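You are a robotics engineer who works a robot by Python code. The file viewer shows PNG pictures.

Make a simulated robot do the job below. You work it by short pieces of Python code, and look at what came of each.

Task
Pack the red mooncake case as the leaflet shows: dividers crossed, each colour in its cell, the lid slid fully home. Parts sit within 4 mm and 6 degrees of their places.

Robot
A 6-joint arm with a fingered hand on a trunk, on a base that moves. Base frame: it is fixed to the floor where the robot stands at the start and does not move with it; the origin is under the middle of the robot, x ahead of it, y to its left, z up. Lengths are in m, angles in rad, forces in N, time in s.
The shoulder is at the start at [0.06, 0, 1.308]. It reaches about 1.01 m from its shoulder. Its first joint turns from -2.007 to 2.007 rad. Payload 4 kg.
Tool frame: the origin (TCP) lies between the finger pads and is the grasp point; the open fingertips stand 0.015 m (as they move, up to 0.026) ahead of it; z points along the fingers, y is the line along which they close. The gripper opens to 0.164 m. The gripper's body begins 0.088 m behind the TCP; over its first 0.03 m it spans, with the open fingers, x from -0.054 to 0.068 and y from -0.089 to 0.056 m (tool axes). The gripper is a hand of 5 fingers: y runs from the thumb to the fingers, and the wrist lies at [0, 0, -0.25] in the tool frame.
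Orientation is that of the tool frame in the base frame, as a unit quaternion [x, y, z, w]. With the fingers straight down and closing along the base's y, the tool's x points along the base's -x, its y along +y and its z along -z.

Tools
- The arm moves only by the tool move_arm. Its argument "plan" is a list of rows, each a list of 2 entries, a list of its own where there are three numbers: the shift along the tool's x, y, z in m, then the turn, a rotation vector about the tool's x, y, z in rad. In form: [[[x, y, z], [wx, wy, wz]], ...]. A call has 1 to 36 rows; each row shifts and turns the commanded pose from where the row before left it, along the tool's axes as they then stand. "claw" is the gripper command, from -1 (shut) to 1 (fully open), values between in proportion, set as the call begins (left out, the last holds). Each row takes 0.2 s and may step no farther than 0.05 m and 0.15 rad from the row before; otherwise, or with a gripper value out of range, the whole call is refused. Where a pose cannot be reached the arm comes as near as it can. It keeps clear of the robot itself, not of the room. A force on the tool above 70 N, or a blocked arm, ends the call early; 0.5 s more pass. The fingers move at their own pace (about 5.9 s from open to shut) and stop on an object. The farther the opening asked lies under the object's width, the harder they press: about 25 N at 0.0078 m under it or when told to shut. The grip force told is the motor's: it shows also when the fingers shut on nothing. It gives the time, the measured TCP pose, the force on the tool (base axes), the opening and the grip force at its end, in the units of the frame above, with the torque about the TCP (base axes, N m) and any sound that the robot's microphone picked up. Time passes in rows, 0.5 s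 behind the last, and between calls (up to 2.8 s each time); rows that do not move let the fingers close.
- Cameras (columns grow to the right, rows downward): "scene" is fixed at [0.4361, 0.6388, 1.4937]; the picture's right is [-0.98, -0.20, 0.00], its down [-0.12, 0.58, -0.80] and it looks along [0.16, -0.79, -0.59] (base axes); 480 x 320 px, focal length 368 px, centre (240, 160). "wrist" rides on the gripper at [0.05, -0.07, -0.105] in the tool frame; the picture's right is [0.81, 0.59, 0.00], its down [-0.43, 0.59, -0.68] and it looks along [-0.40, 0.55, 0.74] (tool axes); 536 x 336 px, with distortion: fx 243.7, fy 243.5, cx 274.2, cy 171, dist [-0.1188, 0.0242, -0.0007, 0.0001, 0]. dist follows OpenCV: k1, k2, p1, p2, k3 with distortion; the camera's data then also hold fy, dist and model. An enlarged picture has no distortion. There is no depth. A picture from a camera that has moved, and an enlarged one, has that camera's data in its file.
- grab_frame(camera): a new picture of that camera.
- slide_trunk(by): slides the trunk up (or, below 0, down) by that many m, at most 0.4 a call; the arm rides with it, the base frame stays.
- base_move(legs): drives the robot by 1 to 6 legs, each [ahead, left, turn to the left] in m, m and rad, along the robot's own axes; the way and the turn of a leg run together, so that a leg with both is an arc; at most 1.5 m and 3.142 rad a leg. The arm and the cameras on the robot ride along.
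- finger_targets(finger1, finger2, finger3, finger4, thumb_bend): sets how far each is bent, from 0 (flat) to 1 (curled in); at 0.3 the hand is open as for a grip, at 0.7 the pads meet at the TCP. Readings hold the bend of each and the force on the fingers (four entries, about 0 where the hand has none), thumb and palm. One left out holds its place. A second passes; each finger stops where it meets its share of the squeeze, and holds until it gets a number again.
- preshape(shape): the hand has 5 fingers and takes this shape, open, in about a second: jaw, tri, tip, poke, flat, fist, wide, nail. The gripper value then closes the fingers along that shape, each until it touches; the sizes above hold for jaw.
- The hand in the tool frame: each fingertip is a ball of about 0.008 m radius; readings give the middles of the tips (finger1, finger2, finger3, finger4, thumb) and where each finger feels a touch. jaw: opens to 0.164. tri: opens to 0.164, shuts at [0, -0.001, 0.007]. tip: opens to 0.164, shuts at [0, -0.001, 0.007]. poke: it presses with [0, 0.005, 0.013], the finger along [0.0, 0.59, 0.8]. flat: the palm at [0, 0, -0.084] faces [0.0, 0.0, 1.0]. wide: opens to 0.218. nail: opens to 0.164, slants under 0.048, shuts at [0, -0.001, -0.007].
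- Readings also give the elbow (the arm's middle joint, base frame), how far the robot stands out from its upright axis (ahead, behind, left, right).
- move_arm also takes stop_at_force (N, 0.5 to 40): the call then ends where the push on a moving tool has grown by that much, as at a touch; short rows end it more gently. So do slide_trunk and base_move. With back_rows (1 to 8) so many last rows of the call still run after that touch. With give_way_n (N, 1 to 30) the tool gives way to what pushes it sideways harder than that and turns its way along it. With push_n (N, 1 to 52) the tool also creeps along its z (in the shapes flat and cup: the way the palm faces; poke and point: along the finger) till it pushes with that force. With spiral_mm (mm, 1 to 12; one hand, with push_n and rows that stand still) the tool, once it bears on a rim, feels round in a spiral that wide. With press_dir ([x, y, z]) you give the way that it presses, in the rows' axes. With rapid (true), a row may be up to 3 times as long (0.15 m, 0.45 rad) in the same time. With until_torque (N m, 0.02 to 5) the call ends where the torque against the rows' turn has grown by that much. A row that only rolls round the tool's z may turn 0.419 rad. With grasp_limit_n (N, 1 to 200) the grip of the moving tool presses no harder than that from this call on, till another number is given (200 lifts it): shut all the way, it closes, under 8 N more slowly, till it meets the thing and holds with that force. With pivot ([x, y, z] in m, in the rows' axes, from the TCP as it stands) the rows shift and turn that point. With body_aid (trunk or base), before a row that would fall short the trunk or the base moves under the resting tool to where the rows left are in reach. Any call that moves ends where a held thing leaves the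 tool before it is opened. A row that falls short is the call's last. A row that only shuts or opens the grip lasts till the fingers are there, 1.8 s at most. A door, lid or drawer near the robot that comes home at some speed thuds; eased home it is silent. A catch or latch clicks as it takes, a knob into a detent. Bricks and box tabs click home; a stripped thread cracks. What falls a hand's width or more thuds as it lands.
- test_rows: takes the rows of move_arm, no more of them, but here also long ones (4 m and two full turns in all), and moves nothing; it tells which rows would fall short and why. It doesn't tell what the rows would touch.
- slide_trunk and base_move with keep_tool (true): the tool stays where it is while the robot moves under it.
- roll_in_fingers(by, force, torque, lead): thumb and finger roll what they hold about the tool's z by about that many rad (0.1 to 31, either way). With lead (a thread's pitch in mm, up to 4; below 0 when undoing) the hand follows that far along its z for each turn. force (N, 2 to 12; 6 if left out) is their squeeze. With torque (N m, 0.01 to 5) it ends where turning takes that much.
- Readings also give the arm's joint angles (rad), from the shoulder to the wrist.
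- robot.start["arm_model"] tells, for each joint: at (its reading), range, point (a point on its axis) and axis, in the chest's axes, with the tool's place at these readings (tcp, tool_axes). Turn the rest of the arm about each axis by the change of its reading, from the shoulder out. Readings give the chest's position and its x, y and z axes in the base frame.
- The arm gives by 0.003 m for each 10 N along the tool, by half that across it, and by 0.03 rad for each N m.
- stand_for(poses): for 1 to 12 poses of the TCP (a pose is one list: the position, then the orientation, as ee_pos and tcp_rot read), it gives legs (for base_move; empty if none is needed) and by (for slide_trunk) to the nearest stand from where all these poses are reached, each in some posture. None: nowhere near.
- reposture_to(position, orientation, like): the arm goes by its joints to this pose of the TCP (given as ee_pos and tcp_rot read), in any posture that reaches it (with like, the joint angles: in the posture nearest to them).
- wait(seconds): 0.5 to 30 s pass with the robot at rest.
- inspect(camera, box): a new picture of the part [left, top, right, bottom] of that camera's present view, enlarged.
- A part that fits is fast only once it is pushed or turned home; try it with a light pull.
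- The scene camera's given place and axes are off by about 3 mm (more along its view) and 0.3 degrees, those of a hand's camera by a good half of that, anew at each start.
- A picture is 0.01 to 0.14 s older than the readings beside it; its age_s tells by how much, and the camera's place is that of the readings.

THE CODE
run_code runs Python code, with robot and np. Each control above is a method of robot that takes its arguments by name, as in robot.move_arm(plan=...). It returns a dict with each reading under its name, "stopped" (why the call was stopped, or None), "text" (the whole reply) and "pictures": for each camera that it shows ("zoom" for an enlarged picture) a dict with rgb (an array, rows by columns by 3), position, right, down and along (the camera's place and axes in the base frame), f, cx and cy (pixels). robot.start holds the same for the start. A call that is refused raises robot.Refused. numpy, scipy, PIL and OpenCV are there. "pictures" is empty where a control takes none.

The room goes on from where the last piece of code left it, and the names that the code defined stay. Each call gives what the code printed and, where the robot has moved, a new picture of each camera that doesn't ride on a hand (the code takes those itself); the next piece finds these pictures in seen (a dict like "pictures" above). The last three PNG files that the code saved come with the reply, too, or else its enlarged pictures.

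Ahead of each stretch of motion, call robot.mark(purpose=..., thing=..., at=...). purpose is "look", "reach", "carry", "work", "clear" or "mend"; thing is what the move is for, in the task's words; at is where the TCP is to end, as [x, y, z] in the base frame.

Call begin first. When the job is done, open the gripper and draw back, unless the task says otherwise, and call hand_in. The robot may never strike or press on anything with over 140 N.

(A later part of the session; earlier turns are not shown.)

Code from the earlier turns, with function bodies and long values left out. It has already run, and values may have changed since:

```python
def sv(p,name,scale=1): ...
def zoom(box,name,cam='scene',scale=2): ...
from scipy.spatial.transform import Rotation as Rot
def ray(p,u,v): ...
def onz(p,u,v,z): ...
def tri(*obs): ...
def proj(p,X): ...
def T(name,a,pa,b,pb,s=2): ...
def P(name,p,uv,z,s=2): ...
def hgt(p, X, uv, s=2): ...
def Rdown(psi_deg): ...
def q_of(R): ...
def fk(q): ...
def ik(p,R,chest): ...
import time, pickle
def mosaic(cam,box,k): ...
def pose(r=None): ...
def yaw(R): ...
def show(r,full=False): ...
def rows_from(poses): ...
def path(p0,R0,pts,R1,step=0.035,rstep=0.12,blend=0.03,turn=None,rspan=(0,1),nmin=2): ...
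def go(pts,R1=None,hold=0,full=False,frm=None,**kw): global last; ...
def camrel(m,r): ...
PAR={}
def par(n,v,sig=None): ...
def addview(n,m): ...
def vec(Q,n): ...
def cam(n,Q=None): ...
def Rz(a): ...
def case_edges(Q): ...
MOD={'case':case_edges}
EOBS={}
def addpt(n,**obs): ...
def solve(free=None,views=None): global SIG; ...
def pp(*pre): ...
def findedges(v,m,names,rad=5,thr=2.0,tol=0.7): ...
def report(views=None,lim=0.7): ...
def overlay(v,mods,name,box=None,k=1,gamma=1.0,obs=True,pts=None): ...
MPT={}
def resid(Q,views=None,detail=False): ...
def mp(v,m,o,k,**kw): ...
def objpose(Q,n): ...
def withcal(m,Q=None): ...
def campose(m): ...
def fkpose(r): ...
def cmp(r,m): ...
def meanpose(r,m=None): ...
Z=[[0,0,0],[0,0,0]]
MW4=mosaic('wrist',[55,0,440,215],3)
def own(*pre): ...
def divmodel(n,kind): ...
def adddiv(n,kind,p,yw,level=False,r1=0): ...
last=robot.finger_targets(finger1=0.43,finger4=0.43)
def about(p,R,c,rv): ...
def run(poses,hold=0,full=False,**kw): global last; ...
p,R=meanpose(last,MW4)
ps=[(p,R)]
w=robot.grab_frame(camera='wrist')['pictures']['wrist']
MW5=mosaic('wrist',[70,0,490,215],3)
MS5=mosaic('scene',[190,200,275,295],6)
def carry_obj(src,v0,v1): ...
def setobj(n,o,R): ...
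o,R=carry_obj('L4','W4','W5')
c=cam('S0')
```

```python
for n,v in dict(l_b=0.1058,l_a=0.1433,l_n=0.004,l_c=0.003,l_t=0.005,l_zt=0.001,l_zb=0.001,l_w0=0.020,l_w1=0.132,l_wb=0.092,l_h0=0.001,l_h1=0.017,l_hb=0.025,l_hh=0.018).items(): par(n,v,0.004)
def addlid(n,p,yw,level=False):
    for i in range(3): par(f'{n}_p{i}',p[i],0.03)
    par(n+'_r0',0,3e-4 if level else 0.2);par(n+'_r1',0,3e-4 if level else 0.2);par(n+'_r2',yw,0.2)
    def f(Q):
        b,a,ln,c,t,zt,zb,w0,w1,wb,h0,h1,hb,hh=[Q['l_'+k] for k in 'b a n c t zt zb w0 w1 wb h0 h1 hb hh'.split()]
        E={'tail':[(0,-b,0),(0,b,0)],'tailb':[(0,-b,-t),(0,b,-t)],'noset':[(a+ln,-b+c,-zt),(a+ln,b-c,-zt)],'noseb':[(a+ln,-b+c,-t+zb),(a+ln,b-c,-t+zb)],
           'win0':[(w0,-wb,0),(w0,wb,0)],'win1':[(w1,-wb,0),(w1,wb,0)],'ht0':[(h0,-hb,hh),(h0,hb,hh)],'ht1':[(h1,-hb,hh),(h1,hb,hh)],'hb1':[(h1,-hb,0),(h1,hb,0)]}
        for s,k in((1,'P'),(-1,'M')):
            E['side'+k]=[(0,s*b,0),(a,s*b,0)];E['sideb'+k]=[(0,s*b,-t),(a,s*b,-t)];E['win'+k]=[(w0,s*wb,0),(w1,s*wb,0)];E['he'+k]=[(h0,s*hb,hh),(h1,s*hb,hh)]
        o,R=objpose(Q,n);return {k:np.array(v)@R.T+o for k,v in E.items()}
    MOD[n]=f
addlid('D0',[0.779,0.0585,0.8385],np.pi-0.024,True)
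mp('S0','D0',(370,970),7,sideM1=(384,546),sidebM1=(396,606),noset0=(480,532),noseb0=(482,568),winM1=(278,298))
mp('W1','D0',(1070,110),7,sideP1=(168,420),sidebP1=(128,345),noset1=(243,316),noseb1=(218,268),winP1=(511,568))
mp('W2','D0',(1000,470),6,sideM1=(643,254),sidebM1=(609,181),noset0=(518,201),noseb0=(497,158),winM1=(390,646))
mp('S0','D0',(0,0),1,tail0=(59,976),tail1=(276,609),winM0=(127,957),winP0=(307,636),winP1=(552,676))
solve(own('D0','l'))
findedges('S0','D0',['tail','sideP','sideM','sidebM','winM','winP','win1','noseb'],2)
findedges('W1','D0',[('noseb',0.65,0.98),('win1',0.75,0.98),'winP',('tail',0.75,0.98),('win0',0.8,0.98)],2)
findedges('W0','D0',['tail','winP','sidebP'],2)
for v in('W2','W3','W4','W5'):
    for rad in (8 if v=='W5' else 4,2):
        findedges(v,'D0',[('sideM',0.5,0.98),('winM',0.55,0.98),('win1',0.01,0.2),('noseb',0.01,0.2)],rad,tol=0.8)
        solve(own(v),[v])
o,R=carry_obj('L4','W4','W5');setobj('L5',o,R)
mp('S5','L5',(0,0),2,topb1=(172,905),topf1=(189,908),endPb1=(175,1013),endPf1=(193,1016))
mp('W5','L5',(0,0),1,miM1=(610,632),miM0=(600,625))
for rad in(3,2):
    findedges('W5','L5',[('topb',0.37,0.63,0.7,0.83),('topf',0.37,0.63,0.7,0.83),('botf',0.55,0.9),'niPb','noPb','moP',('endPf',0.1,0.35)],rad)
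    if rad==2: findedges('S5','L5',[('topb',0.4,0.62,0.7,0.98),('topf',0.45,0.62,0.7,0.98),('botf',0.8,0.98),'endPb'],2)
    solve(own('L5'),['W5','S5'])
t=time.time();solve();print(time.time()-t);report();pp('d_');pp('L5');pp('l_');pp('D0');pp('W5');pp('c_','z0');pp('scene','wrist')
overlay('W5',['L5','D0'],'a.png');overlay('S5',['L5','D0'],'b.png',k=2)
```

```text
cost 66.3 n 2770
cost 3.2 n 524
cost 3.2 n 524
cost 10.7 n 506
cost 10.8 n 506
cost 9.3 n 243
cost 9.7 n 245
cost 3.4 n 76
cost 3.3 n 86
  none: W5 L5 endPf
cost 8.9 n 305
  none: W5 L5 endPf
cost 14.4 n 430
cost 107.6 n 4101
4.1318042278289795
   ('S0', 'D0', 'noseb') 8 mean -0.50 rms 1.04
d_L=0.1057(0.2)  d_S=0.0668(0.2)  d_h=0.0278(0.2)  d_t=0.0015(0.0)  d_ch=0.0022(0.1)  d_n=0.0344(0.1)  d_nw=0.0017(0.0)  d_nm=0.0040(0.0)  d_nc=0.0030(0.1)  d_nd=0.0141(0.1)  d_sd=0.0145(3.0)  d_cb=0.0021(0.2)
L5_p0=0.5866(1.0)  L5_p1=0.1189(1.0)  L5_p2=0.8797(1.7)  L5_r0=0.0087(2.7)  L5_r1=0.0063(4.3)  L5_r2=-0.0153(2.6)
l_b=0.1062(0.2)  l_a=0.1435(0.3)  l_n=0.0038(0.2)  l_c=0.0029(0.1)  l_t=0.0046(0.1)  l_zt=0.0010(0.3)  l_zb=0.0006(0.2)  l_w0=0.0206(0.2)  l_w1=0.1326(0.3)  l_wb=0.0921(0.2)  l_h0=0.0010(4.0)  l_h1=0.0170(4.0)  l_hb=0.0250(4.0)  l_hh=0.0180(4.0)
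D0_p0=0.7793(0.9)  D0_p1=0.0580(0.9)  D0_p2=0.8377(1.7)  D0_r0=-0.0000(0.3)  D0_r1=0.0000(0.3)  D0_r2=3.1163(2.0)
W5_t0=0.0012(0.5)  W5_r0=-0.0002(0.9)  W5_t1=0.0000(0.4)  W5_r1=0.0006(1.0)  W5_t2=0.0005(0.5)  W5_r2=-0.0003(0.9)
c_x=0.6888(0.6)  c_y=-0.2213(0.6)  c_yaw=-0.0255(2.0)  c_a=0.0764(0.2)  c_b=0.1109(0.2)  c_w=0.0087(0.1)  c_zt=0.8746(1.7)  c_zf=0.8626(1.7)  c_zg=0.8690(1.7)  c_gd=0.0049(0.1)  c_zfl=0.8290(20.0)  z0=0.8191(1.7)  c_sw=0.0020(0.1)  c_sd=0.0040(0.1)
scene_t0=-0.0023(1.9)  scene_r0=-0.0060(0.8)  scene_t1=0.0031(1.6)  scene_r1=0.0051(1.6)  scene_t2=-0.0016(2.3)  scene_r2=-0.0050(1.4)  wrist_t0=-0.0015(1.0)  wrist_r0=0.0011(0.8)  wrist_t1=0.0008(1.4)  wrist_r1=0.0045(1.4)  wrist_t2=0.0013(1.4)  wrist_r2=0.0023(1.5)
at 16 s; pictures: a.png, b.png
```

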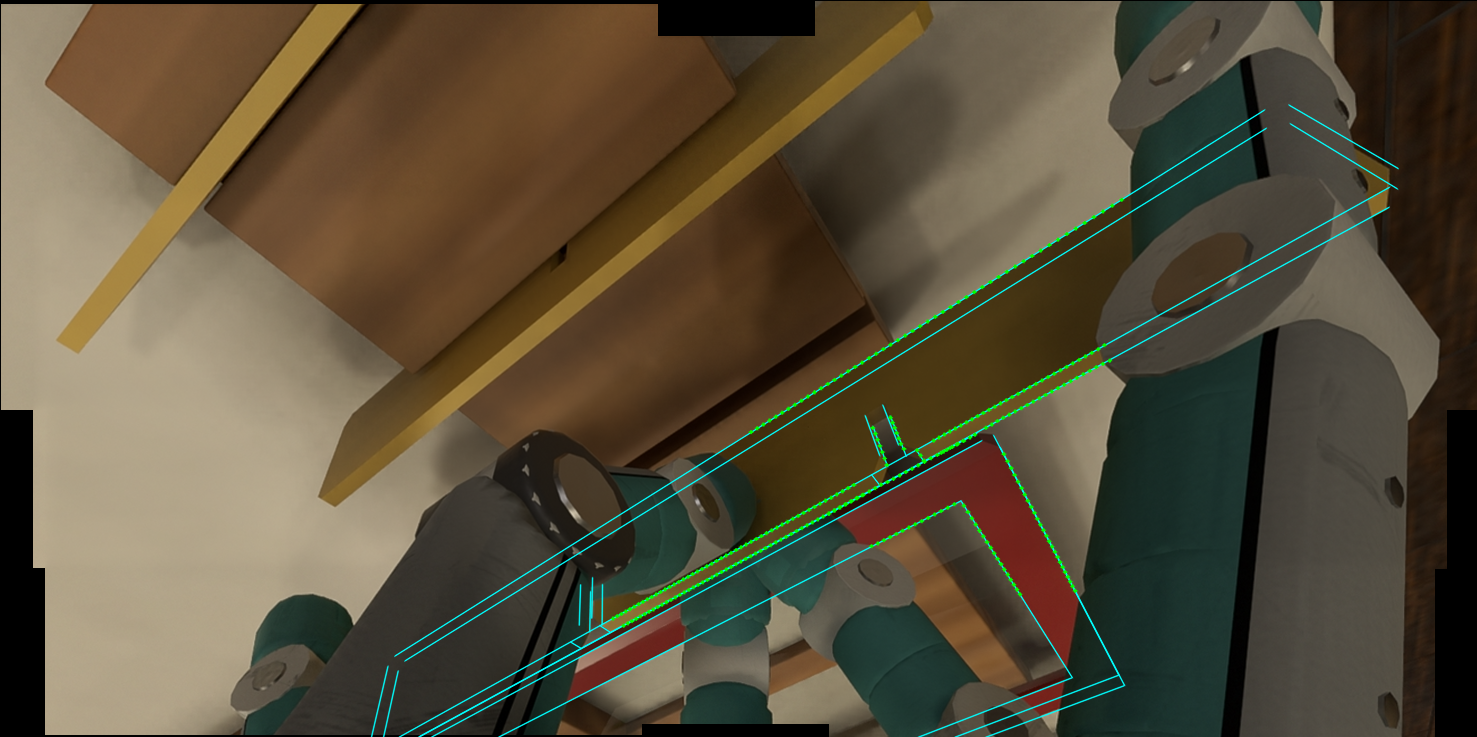

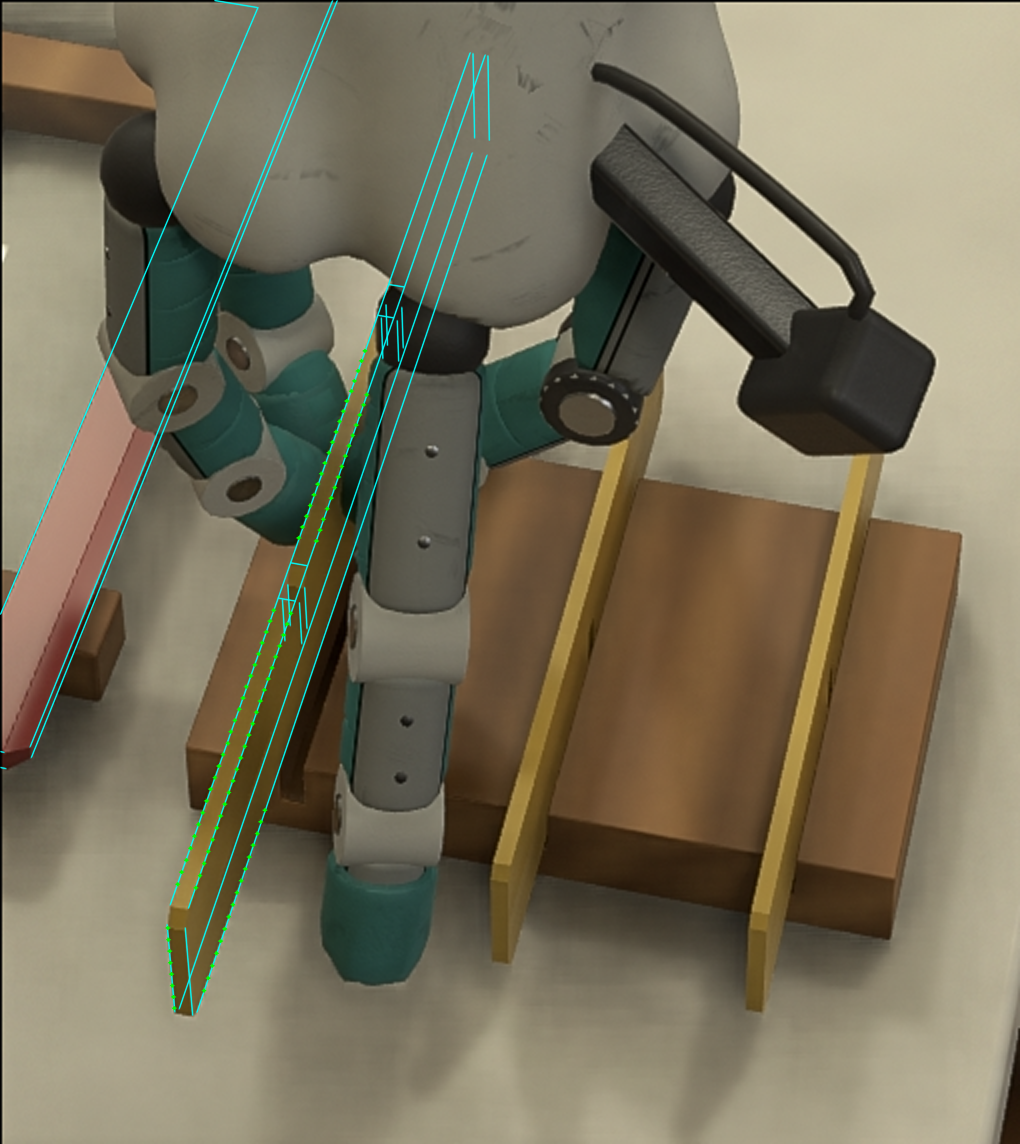

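```python
def tool(v):
    Q=dict(PAR);Q.update({k:0. for k in PAR if k.startswith('wrist_')});return campose(cam(v,Q))
def tool_for(n,v,o1,R1):
    p,R=tool(v);o,Ro=objpose(PAR,n);D=R1@Ro.T;return np.array(o1)+D@(p-o),D@R
def casept(u,v,z): return Rz(PAR['c_yaw'])@np.array([u,v,0.])+[PAR['c_x'],PAR['c_y'],z]
pt,Rt=tool_for('L5','W5',casept(0,0,PAR['c_zt']+0.0278+0.005),Rz(PAR['c_yaw']));p,R=tool('W5');print(p,pt,yaw(Rt),Rt[:,2])
go([[p[0],p[1],0.935],[pt[0],pt[1],0.935],pt],Rt,frm=(p,R),step=0.03,blend=0.03,hold=2,full=True)
w=robot.grab_frame(camera='wrist')['pictures']['wrist'];cmp(last,w)
r6=last
MW6=mosaic('wrist',[70,0,490,300],3); addview('W6',MW6)
MS6=mosaic('scene',[165,105,260,195],6); addview('S6',MS6)
o,R=carry_obj('L5','W5','W6');adddiv('L6','L',o,0);setobj('L6',o,R);pp('L6')
overlay('W6',['L6','case'],'a.png',gamma=0.7);overlay('S6',['L6','case'],'b.png',k=2)
```

```text
[0.5843 0.1199 0.8778] [ 0.6866 -0.2203  0.9055] -1.6766217383364195 [ 0.1609 -0.0095 -0.9869]
t 19.8 p [ 0.6873 -0.2228  0.9059] psi -1.67 zax [ 0.1648 -0.0123 -0.9863] F [0.0, -0.3, -0.3] T [0.0, -0.02, 0.0] gap 0.0778 ff 32.7 stopped None
  bend [0.27, 0.69, 0.69, 0.27, 0.72] forces [0.0, 19.8, 19.7, 0.0, 25.4, 0.0] 
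  tips [[0.0891, -0.029, 0.0066], [0.0061, 0.0072, 0.0072], [-0.0063, 0.0075, 0.0074], [-0.0891, -0.03, 0.0058], [-0.0005, -0.0048, 0.0049]] 
  q [0.358, 1.091, 0.0, 1.342, 0.089, 0.552, -0.403]
  extra {'mean force': [0.44, 0.09, -0.1], 'touch': [None, [0.0048, 0.0039, 0.0072], [-0.0043, 0.0034, 0.0073], None, [0.0003, -0.0016, 0.0053]], "joints allow a turn about the tool's z of": [3.316, -2.618]}
    read [ 0.6873 -0.2228  0.9059] psi -1.67 [ 0.1648 -0.0123 -0.9863]
    cam [ 0.6871 -0.2211  0.905 ] psi -1.61 [ 0.1653 -0.0097 -0.9862]
    fk [ 0.6862 -0.222   0.9069] psi -1.51 [ 0.1623 -0.0121 -0.9867]
L6_p0=0.6894  L6_p1=-0.2221  L6_p2=0.9069  L6_r0=-0.0004  L6_r1=-0.0045  L6_r2=-0.0243
at 20 s; pictures: scene, a.png, b.png
```

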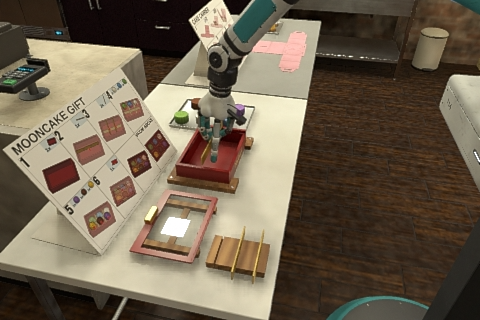

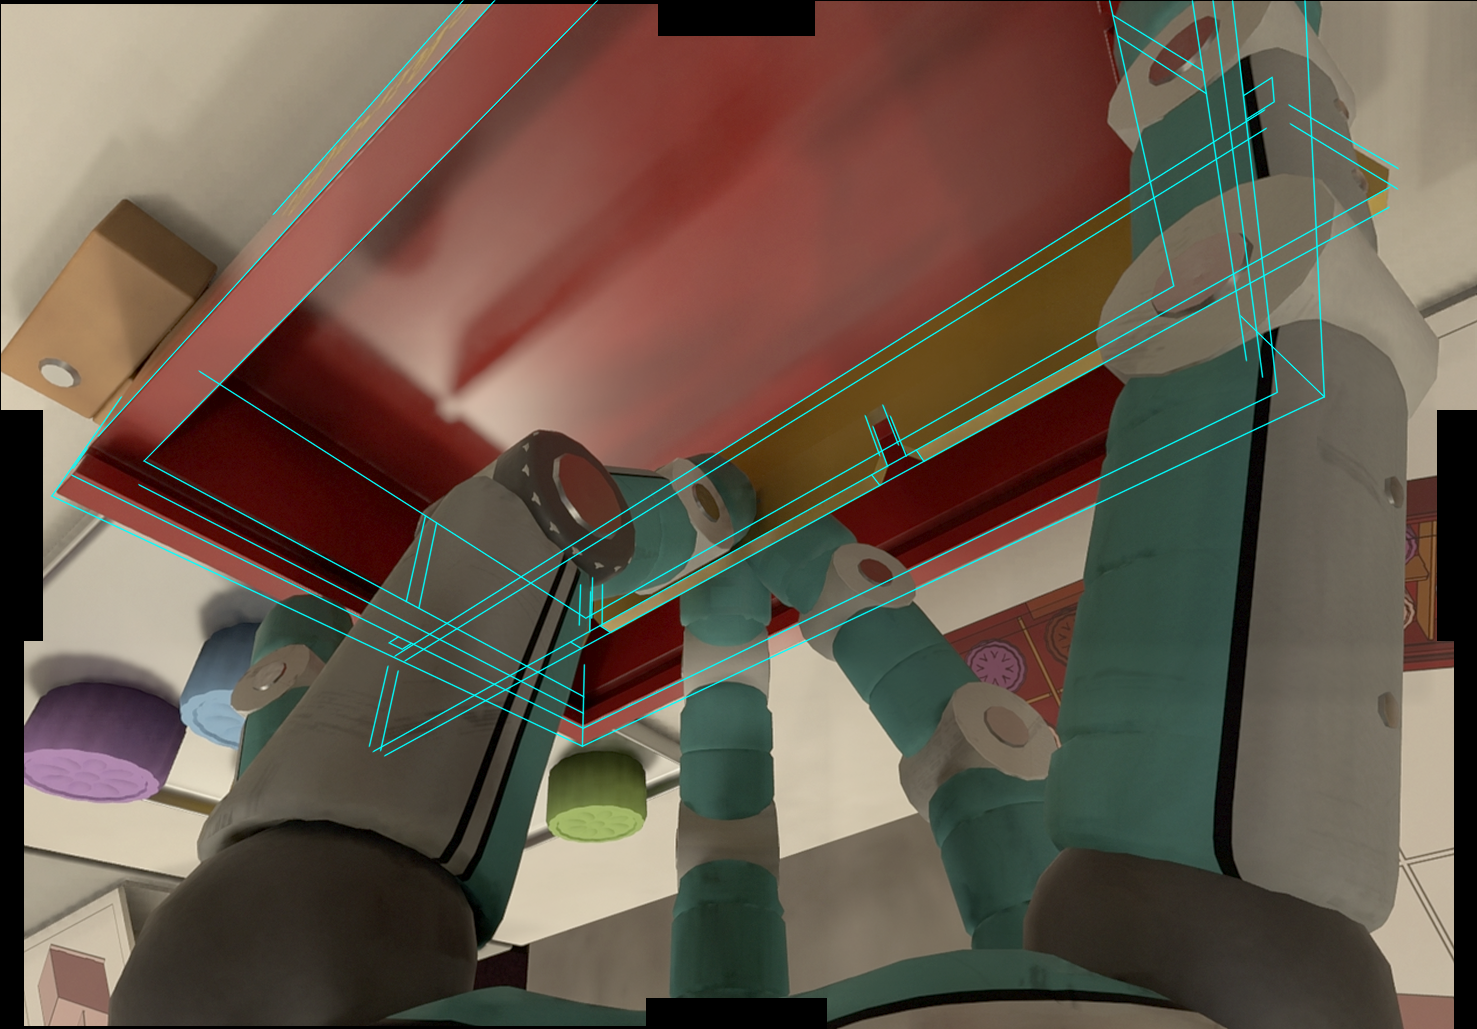

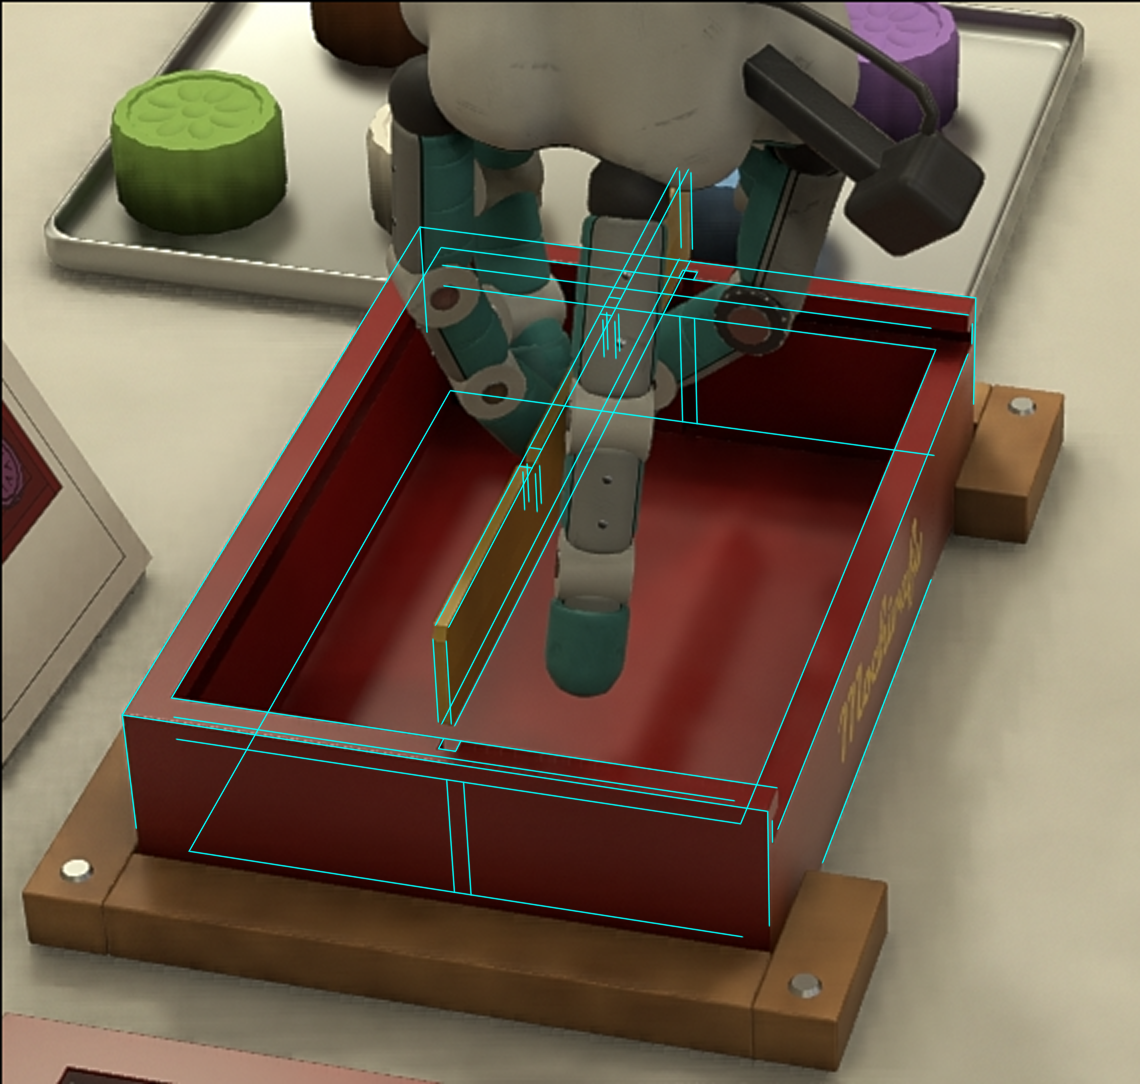

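```python
TIES=[]
_resid1=resid
def relpose(Q,n,v):
    c=cam(v,Q);Rc=np.stack([c[k] for k in('right','down','along')],1);o,R=objpose(Q,n);return Rc.T@(o-c['position']),Rc.T@R
def resid(Q,views=None,detail=False):
    out=_resid1(Q,views,detail)
    for n0,v0,n1,v1 in TIES:
        if views and v1 not in views: continue
        a,A=relpose(Q,n0,v0);b,B=relpose(Q,n1,v1)
        out[('tie',n0,n1)]=np.r_[(a-b)/5e-5,Rot.from_matrix(A.T@B).as_rotvec()/5e-4]
    return out
TIES.append(('L5','W5','L6','W6'))
addpt('scf',W6=(57,376))
Lw=[('topb',0.37,0.63,0.7,0.83),('topf',0.37,0.63,0.7,0.83),('botf',0.55,0.9),'niPb','noPb','moP']
for rad in(6,3,2):
    findedges('W6','case',[('front_i',0.02,0.35),('front_o',0.1,0.6),('back_o',0.01,0.2,0.66,0.82),('back_i',0.01,0.15,0.62,0.86),('side_oM',0.01,0.28),('side_iM',0.01,0.3)],rad)
    solve(own('W6','L6'),['W6'])
findedges('W6','L6',Lw,2)
findedges('S6','L6',[('topb',0.5,0.62,0.7,0.98),('topf',0.7,0.98),('botf',0.66,0.98),'endPb',('endMf',0.1,0.9)],2.5)
solve();report();pp('L6');pp('c_','z0');pp('W6');pp('d_L');pp('wrist')
def incase(n):
    o,R=objpose(PAR,n);d=Rz(-PAR['c_yaw'])@(o-casept(0,0,0));print(n,'in case mm',np.round(d*1e3,2),'rot',np.round([PAR[n+'_r0'],PAR[n+'_r1'],PAR[n+'_r2']-PAR['c_yaw']],4));return d
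incase('L6')
overlay('W6',['L6','case'],'a.png',gamma=0.7)
```

```text
cost 13.1 n 266
cost 6.7 n 264
cost 6.7 n 265
cost 118.0 n 4653
   ('S0', 'D0', 'noseb') 8 mean -0.49 rms 1.04
L6_p0=0.6898(0.6)  L6_p1=-0.2224(0.6)  L6_p2=0.9074(1.6)  L6_r0=-0.0015(1.7)  L6_r1=-0.0047(3.9)  L6_r2=-0.0235(1.8)
c_x=0.6890(0.6)  c_y=-0.2214(0.6)  c_yaw=-0.0252(1.6)  c_a=0.0764(0.1)  c_b=0.1109(0.2)  c_w=0.0087(0.0)  c_zt=0.8745(1.7)  c_zf=0.8625(1.7)  c_zg=0.8690(1.7)  c_gd=0.0049(0.1)  c_zfl=0.8290(20.0)  z0=0.8190(1.7)  c_sw=0.0020(0.1)  c_sd=0.0040(0.1)
W6_t0=0.0001(0.5)  W6_r0=-0.0004(0.9)  W6_t1=0.0005(0.4)  W6_r1=-0.0005(0.9)  W6_t2=-0.0004(0.4)  W6_r2=-0.0007(0.8)
d_L=0.1057(0.2)
wrist_t0=-0.0015(0.8)  wrist_r0=0.0010(0.7)  wrist_t1=0.0008(1.3)  wrist_r1=0.0041(1.2)  wrist_t2=0.0012(1.3)  wrist_r2=0.0018(1.2)
L6 in case mm [  0.84  -1.01 907.35] rot [-0.0015 -0.0047  0.0017]
at 20 s; pictures: a.png
```

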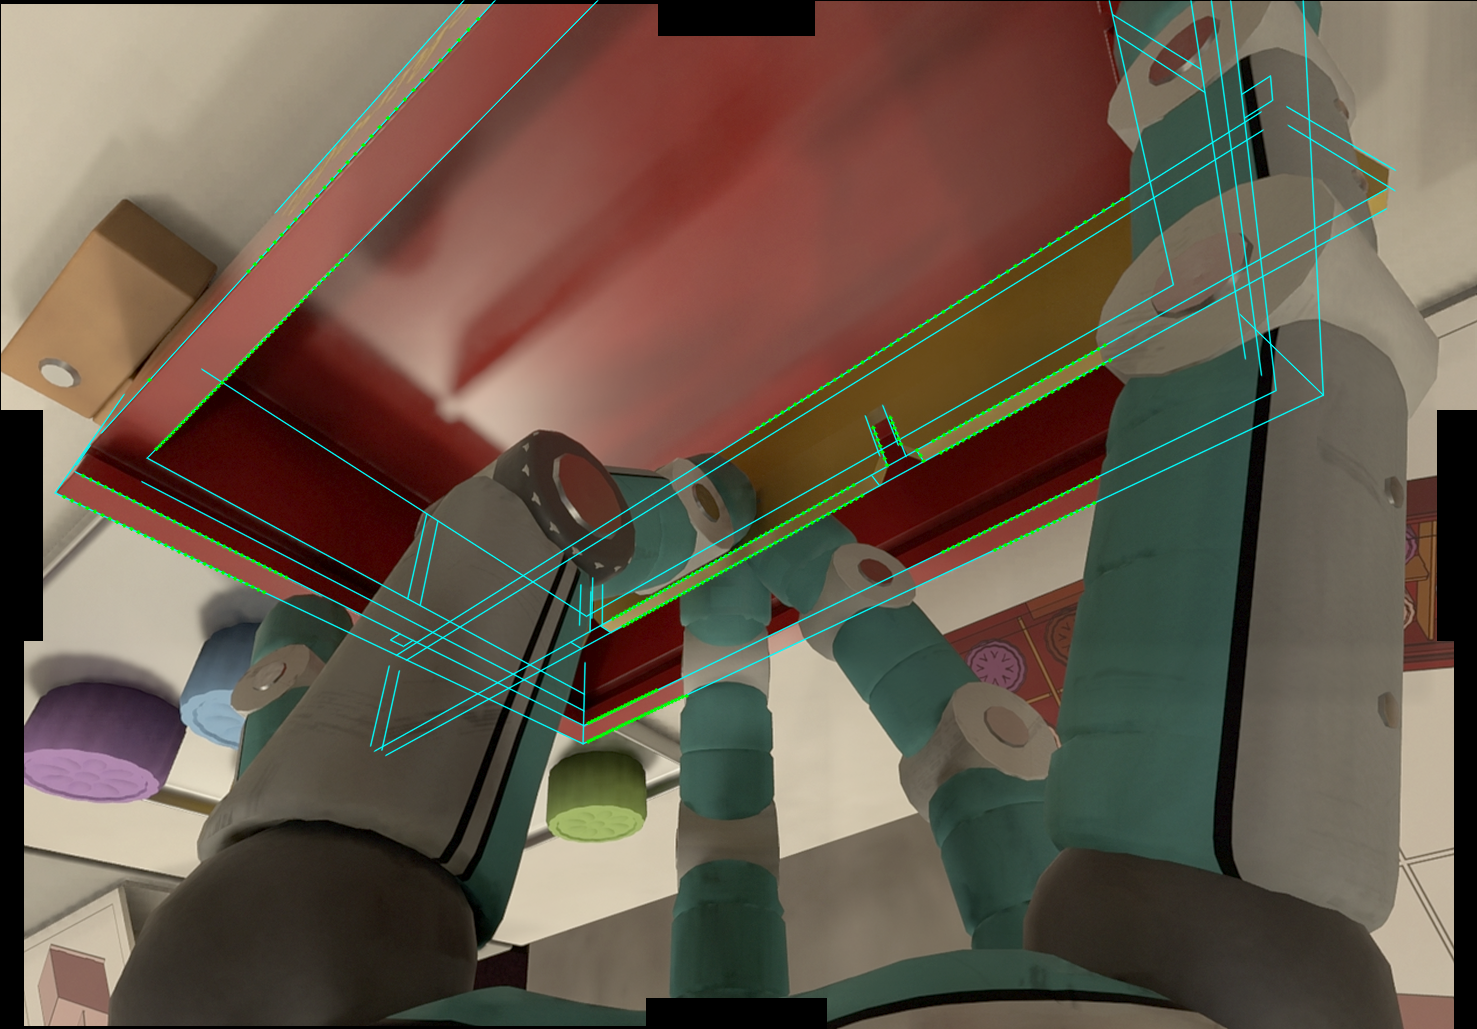

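```python
def nudge(d,rv=(0,0,0),n=2,c=None,frm=None,**kw):
    p,R=frm or meanpose(last);c=p if c is None else c;ps=[]
    for t in np.linspace(0,1,n+1):
        q,Q=about(p,R,c,np.array(rv)*t);ps.append((q+np.array(d)*t,Q))
    return run(ps,**kw)
Cw=[('front_i',0.02,0.35),('front_o',0.1,0.6),('back_o',0.01,0.2,0.66,0.82),('back_i',0.01,0.15,0.62,0.86),('side_oM',0.01,0.28),('side_iM',0.01,0.3)]
def measL(i,j,Cw=Cw,scene=True):
    W,S,L=f'W{i}',f'S{i}',f'L{i}'
    addview(W,mosaic('wrist',[70,0,490,300],3));addview(S,mosaic('scene',[165,105,260,195],6))
    o,R=carry_obj(f'L{j}',f'W{j}',W);adddiv(L,'L',o,0);setobj(L,o,R);TIES.append((f'L{j}',f'W{j}',L,W))
    for rad in(8,3,2):
        findedges(W,'case',Cw,rad);solve(own(W,L),[W])
    findedges(W,L,Lw,3)
    if scene: findedges(S,L,[('topb',0.5,0.62,0.7,0.98),('topf',0.7,0.98),('botf',0.66,0.9),'endPb'],2.5)
    solve(own(W,L),[W,S]);report([W,S]);pp(W+'_');incase(L)
nudge([-0.00095,0.001,-0.0035],hold=2)
measL(7,6)
overlay('S7',[],'a.png',box=(180,290,300,400),k=6)
```

```text
t 20.7 p [ 0.6853 -0.2212  0.9014] psi -1.67 zax [ 0.1648 -0.0123 -0.9863] F [0.4, -0.2, -0.7] T [-0.02, 0.02, -0.02] gap 0.0778 ff 32.1 stopped None
  extra {'mean force': [0.13, 0.06, -0.52], 'touch': [None, [0.005, 0.0046, 0.0066], [-0.0041, 0.0039, 0.007], None, [-0.0001, -0.0015, 0.0062]], "joints allow a turn about the tool's z of": [3.316, -2.618]}
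cost 2.8 n 261
cost 2.7 n 262
cost 2.7 n 262
cost 5.9 n 523
W7_t0=0.0003(0.2)  W7_r0=-0.0004(0.8)  W7_t1=0.0004(0.1)  W7_r1=-0.0005(0.6)  W7_t2=-0.0004(0.1)  W7_r2=0.0006(0.6)
L7 in case mm [ -0.35  -0.14 903.74] rot [-0.0023 -0.0055  0.0019]
at 21 s; pictures: scene, a.png
```

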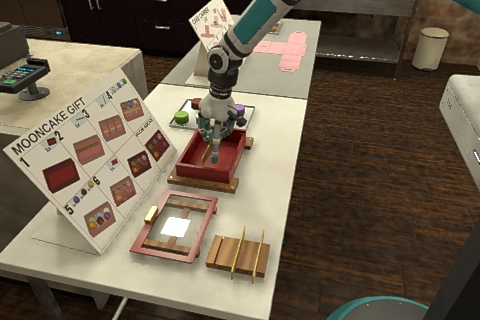

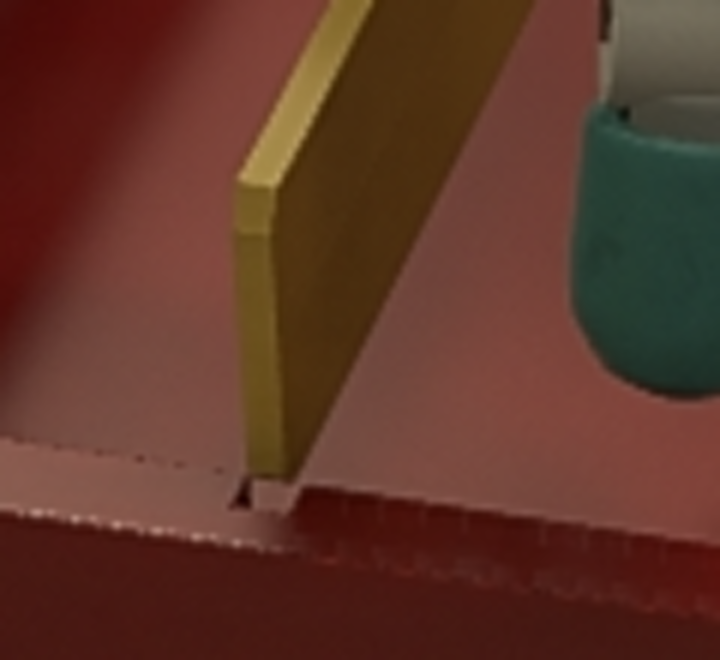

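```python
def steps(ds,rv=None,frm=None,c=None,**kw):
    p,R=frm or meanpose(last);ps=[(p,R)]
    q,Q=(p,R) if rv is None else about(p,R,p if c is None else c,rv)
    for d in ds: ps.append((q+np.array(d),Q))
    return run(ps,**kw)
steps([[0.0002,0.0001,-0.001],[0.0002,0.0001,-0.003],[0.0002,0.0001,-0.0055],[0.0002,0.0001,-0.008],[0.0002,0.0001,-0.0105]],rv=[0,0,-0.001],stop_at_force=3,hold=2)
measL(8,7)
overlay('S8',[],'a.png',box=(180,290,300,400),k=6)
```

```text
t 22.3 p [ 0.6862 -0.2215  0.894 ] psi -1.66 zax [ 0.1647 -0.0151 -0.9862] F [0.6, 0.6, -0.4] T [-0.04, 0.01, -0.01] gap 0.0778 ff 32.8 stopped None
  extra {'mean force': [0.14, 0.49, 0.96], 'touch': [None, [0.0043, 0.0049, 0.0077], [-0.0028, 0.0038, 0.0072], None, [0.0002, -0.001, 0.0059]], "joints allow a turn about the tool's z of": [3.316, -2.618]}
cost 2.4 n 255
cost 2.3 n 256
cost 2.3 n 256
  none: W8 L8 botf
  none: W8 L8 moP
  none: S8 L8 botf
cost 58.8 n 315
   ('W8', 'L8', 'topb') 17 mean 0.26 rms 1.66
   ('W8', 'L8', 'topf') 11 mean -0.63 rms 1.19
   ('W8', 'L8', 'niPb') 5 mean -0.25 rms 1.13
   ('W8', 'L8', 'noPb') 4 mean 0.58 rms 1.04
   ('S8', 'L8', 'topb') 6 mean -0.52 rms 0.76
   ('S8', 'L8', 'topf') 10 mean 1.03 rms 1.35
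   ('S8', 'L8', 'endPb') 6 mean -0.07 rms 1.40
W8_t0=0.0001(0.2)  W8_r0=0.0001(0.8)  W8_t1=-0.0005(0.1)  W8_r1=-0.0007(0.7)  W8_t2=0.0000(0.1)  W8_r2=0.0005(0.6)
L8 in case mm [  0.59  -0.53 894.19] rot [-0.0043 -0.0048  0.0015]
at 22 s; pictures: scene, a.png
```

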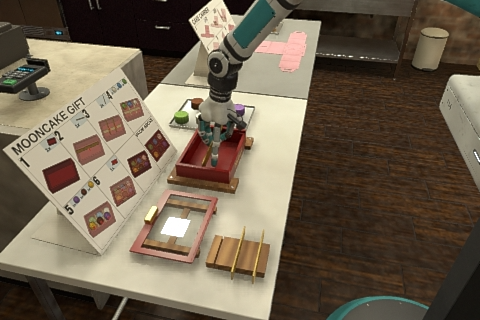

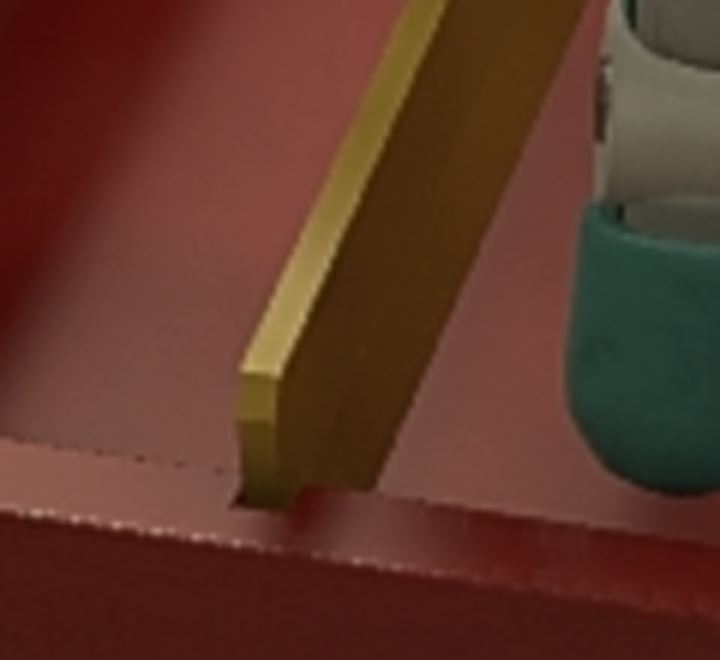

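```python
TIES.pop()
def clearobs(v=None,m=None):
    for D in(EOBS,MPT):
        for k in [k for k in D if (v is None or k[0]==v) and (m is None or k[1]==m)]: del D[k]
clearobs(m='L8');PAR['L8_r0']=-0.08;PAR['L8_p1']+=0.0007
for rad in(8,4,2):
    findedges('W8','L8',Lw if rad<8 else [Lw[0],Lw[2]],rad)
    findedges('S8','L8',[('topb',0.7,0.98),('topf',0.7,0.98),('botf',0.66,0.9),('endPb',0.02,0.3)],min(rad,2.5))
    solve(own('L8','W8'),['W8','S8'])
report(['W8','S8']);incase('L8')
def ends(n):
    E=MOD[n](PAR)
    for i,s in((0,'M'),(1,'P')):
        q=(E['botf'][i]+E['botb'][i])/2;print('  bottom',s,np.round(Rz(-PAR['c_yaw'])@(q-casept(0,0,PAR['c_zt']))*1e3,2))
ends('L8')
overlay('W8',['L8','case'],'a.png',gamma=0.7);overlay('S8',['L8'],'b.png',k=2)
```

```text
cost 3.1 n 425
cost 11.5 n 517
cost 11.5 n 521
   ('W8', 'L8', 'noPb') 7 mean 0.91 rms 1.01
L8 in case mm [  0.37   0.34 894.6 ] rot [-0.0843 -0.0051  0.0017]
  bottom M [   0.67 -105.12    0.93]
  bottom P [  0.36 101.09 -16.49]
at 22 s; pictures: a.png, b.png
```

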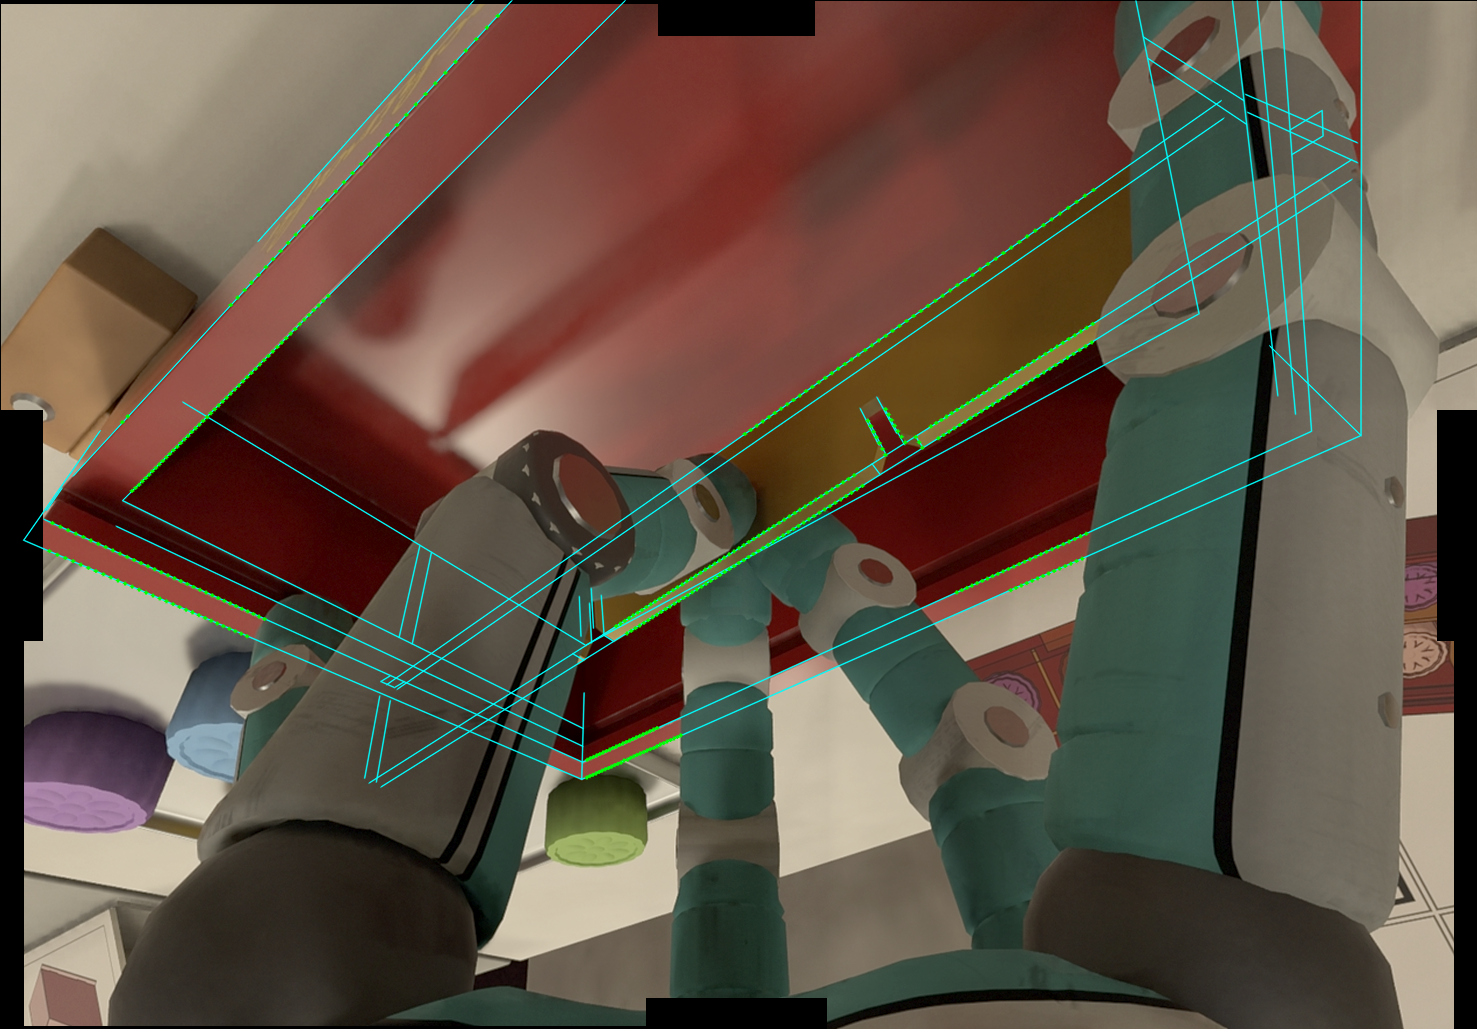

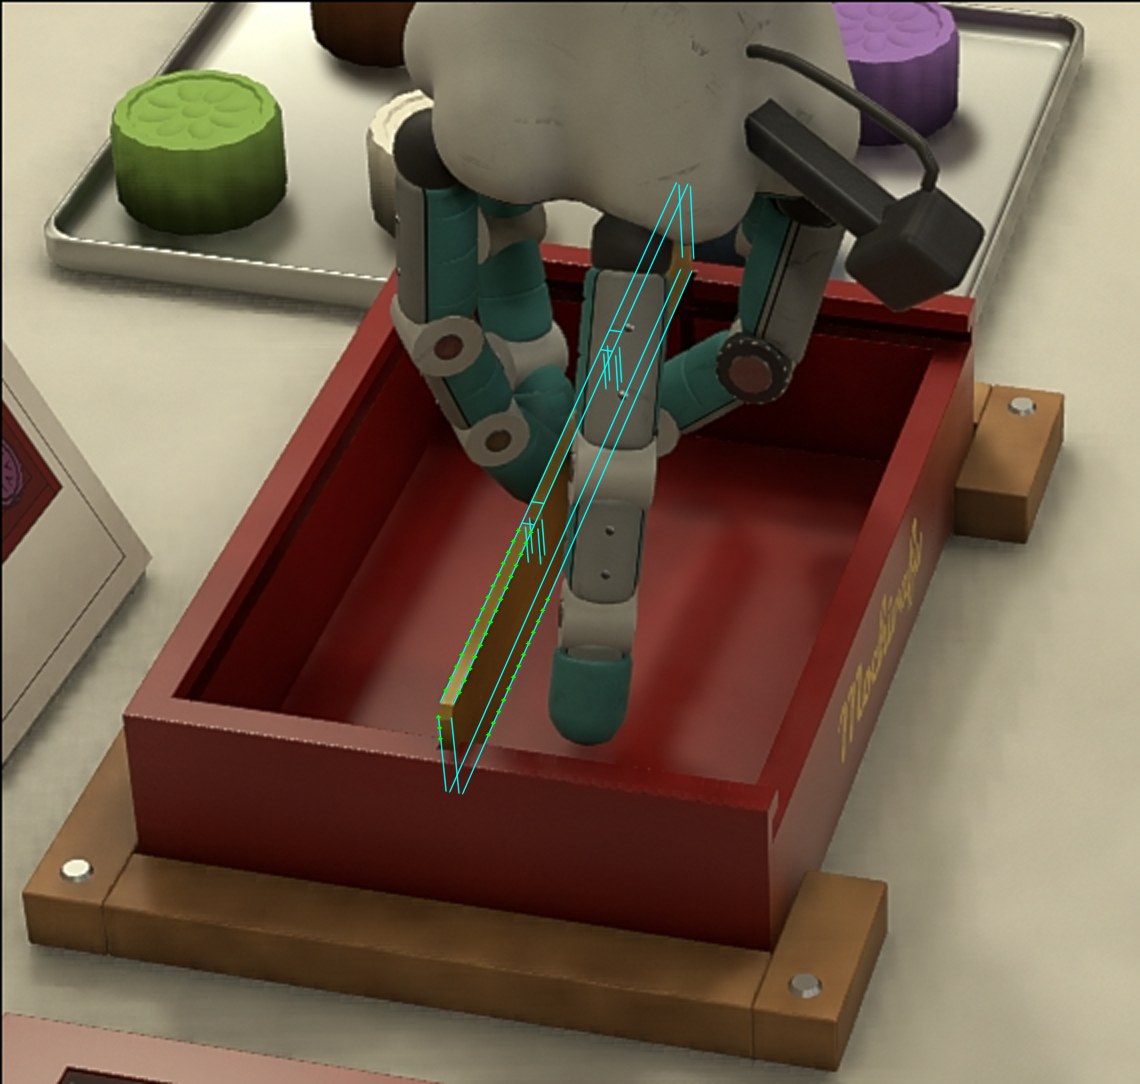

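```python
def objR(r0,r1,yw): return Rz(yw)@Rot.from_rotvec([r0,r1,0]).as_matrix()
def objpath(n,v,targets,**kw):
    ps=[tool(v)]+[tool_for(n,v,o,R) for o,R in targets];return run(ps,**kw)
def measL(i,j):
    W,S,L=f'W{i}',f'S{i}',f'L{i}'
    addview(W,mosaic('wrist',[50,0,490,300],3));addview(S,mosaic('scene',[165,105,260,195],6))
    o,R=carry_obj(f'L{j}',f'W{j}',W);adddiv(L,'L',o,0)
    for rad in(8,3,2):
        findedges(W,'case',Cw,rad);solve(own(W),[W])
    setobj(L,*carry_obj(f'L{j}',f'W{j}',W));print('if rigid:');incase(L)
    for rad in(8,4,2):
        findedges(W,L,Lw if rad<8 else [Lw[0],Lw[2]],rad)
        findedges(S,L,[('topb',0.7,0.98),('topf',0.7,0.98),('botf',0.66,0.9),('endPb',0.02,0.4)],min(rad,2.5))
        solve(own(L,W),[W,S])
    report([W,S]);incase(L);ends(L)
robot.mark(purpose='mend',thing='long divider',at=[0.686,-0.221,0.895])
cy=PAR['c_yaw']
objpath('L8','W8',[(casept(0.0,0.0007,0.8962),objR(-0.073,-0.005,cy+0.001)),(casept(-0.0003,0.0011,0.8976),objR(-0.06,-0.005,cy))],hold=2)
measL(9,8)
overlay('S9',[],'a.png',box=(290,90,400,190),k=6,gamma=0.7)
```

```text
t 23.2 p [ 0.6865 -0.2209  0.8949] psi -1.81 zax [ 0.1652  0.0159 -0.9861] F [0.8, 0.2, -0.3] T [0.0, -0.01, 0.01] gap 0.0778 ff 33.0 stopped None
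  extra {'mean force': [0.88, -0.09, 0.11], 'touch': [None, [0.0043, 0.0043, 0.0073], [-0.003, 0.0035, 0.0068], None, [0.0, -0.0015, 0.0062]], "joints allow a turn about the tool's z of": [3.316, -2.443]}
cost 3.9 n 248
cost 4.0 n 248
cost 4.0 n 248
if rigid:
L9 in case mm [ -0.27   0.59 896.69] rot [-0.0529 -0.0053  0.0022]
  none: S9 L9 topf
cost 21.6 n 334
  none: W9 L9 niPb
  none: W9 L9 noPb
  none: W9 L9 moP
  none: S9 L9 topf
  none: S9 L9 botf
cost 12.3 n 397
  none: W9 L9 niPb
  none: W9 L9 noPb
  none: W9 L9 moP
  none: S9 L9 topf
  none: S9 L9 botf
cost 12.8 n 407
   ('W9', 'L9', 'topb') 56 mean -0.66 rms 0.71
L9 in case mm [ -5.36  18.18 902.11] rot [ 0.0438 -0.0561  0.0166]
  bottom M [ -1.97 -83.93  -4.82]
  bottom P [ -5.65 122.79   4.23]
at 23 s; pictures: scene, a.png
```

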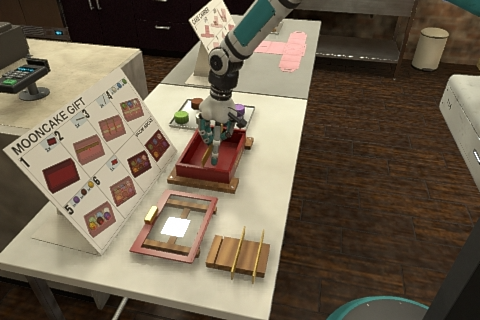

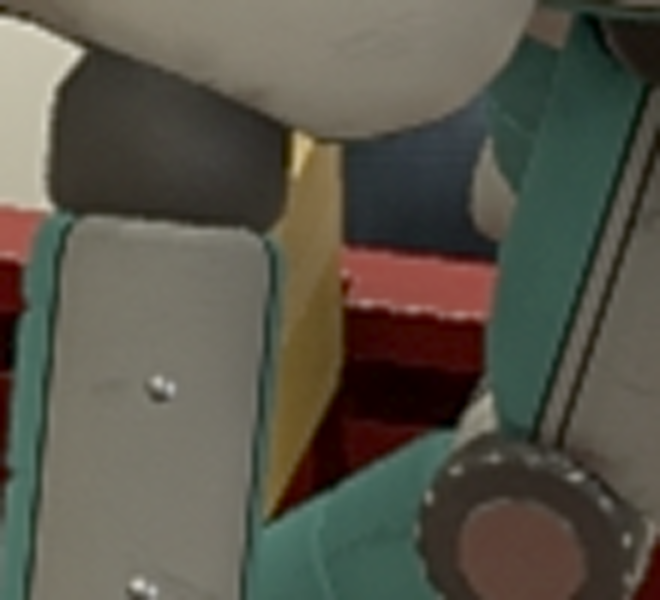

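```python
def refitL(i,r0,z):
    W,S,L=f'W{i}',f'S{i}',f'L{i}'
    clearobs(m=L);setobj(L,casept(0,-0.014*r0,z),objR(r0,-0.005,cy))
    for rad in(8,4,2):
        findedges(W,L,Lw if rad<8 else [Lw[0],Lw[2],'noPb'],rad)
        findedges(S,L,[('topb',0.7,0.98),('topf',0.7,0.98),('botf',0.66,0.9),('endPb',0.02,0.4)],min(rad,3))
        solve(own(L,W),[W,S])
    report([W,S]);incase(L);ends(L)
refitL(9,0.015,0.8965)
overlay('W9',['L9'],'a.png',gamma=0.7);overlay('S9',['L9'],'b.png',k=2)
```

```text
cost 5.4 n 430
cost 6.0 n 503
cost 6.1 n 522
L9 in case mm [ -0.94  -0.09 897.25] rot [ 0.0183 -0.0081 -0.0051]
  bottom M [  -1.23 -103.04   -7.12]
  bottom P [ -0.19 103.88  -3.33]
at 23 s; pictures: a.png, b.png
```

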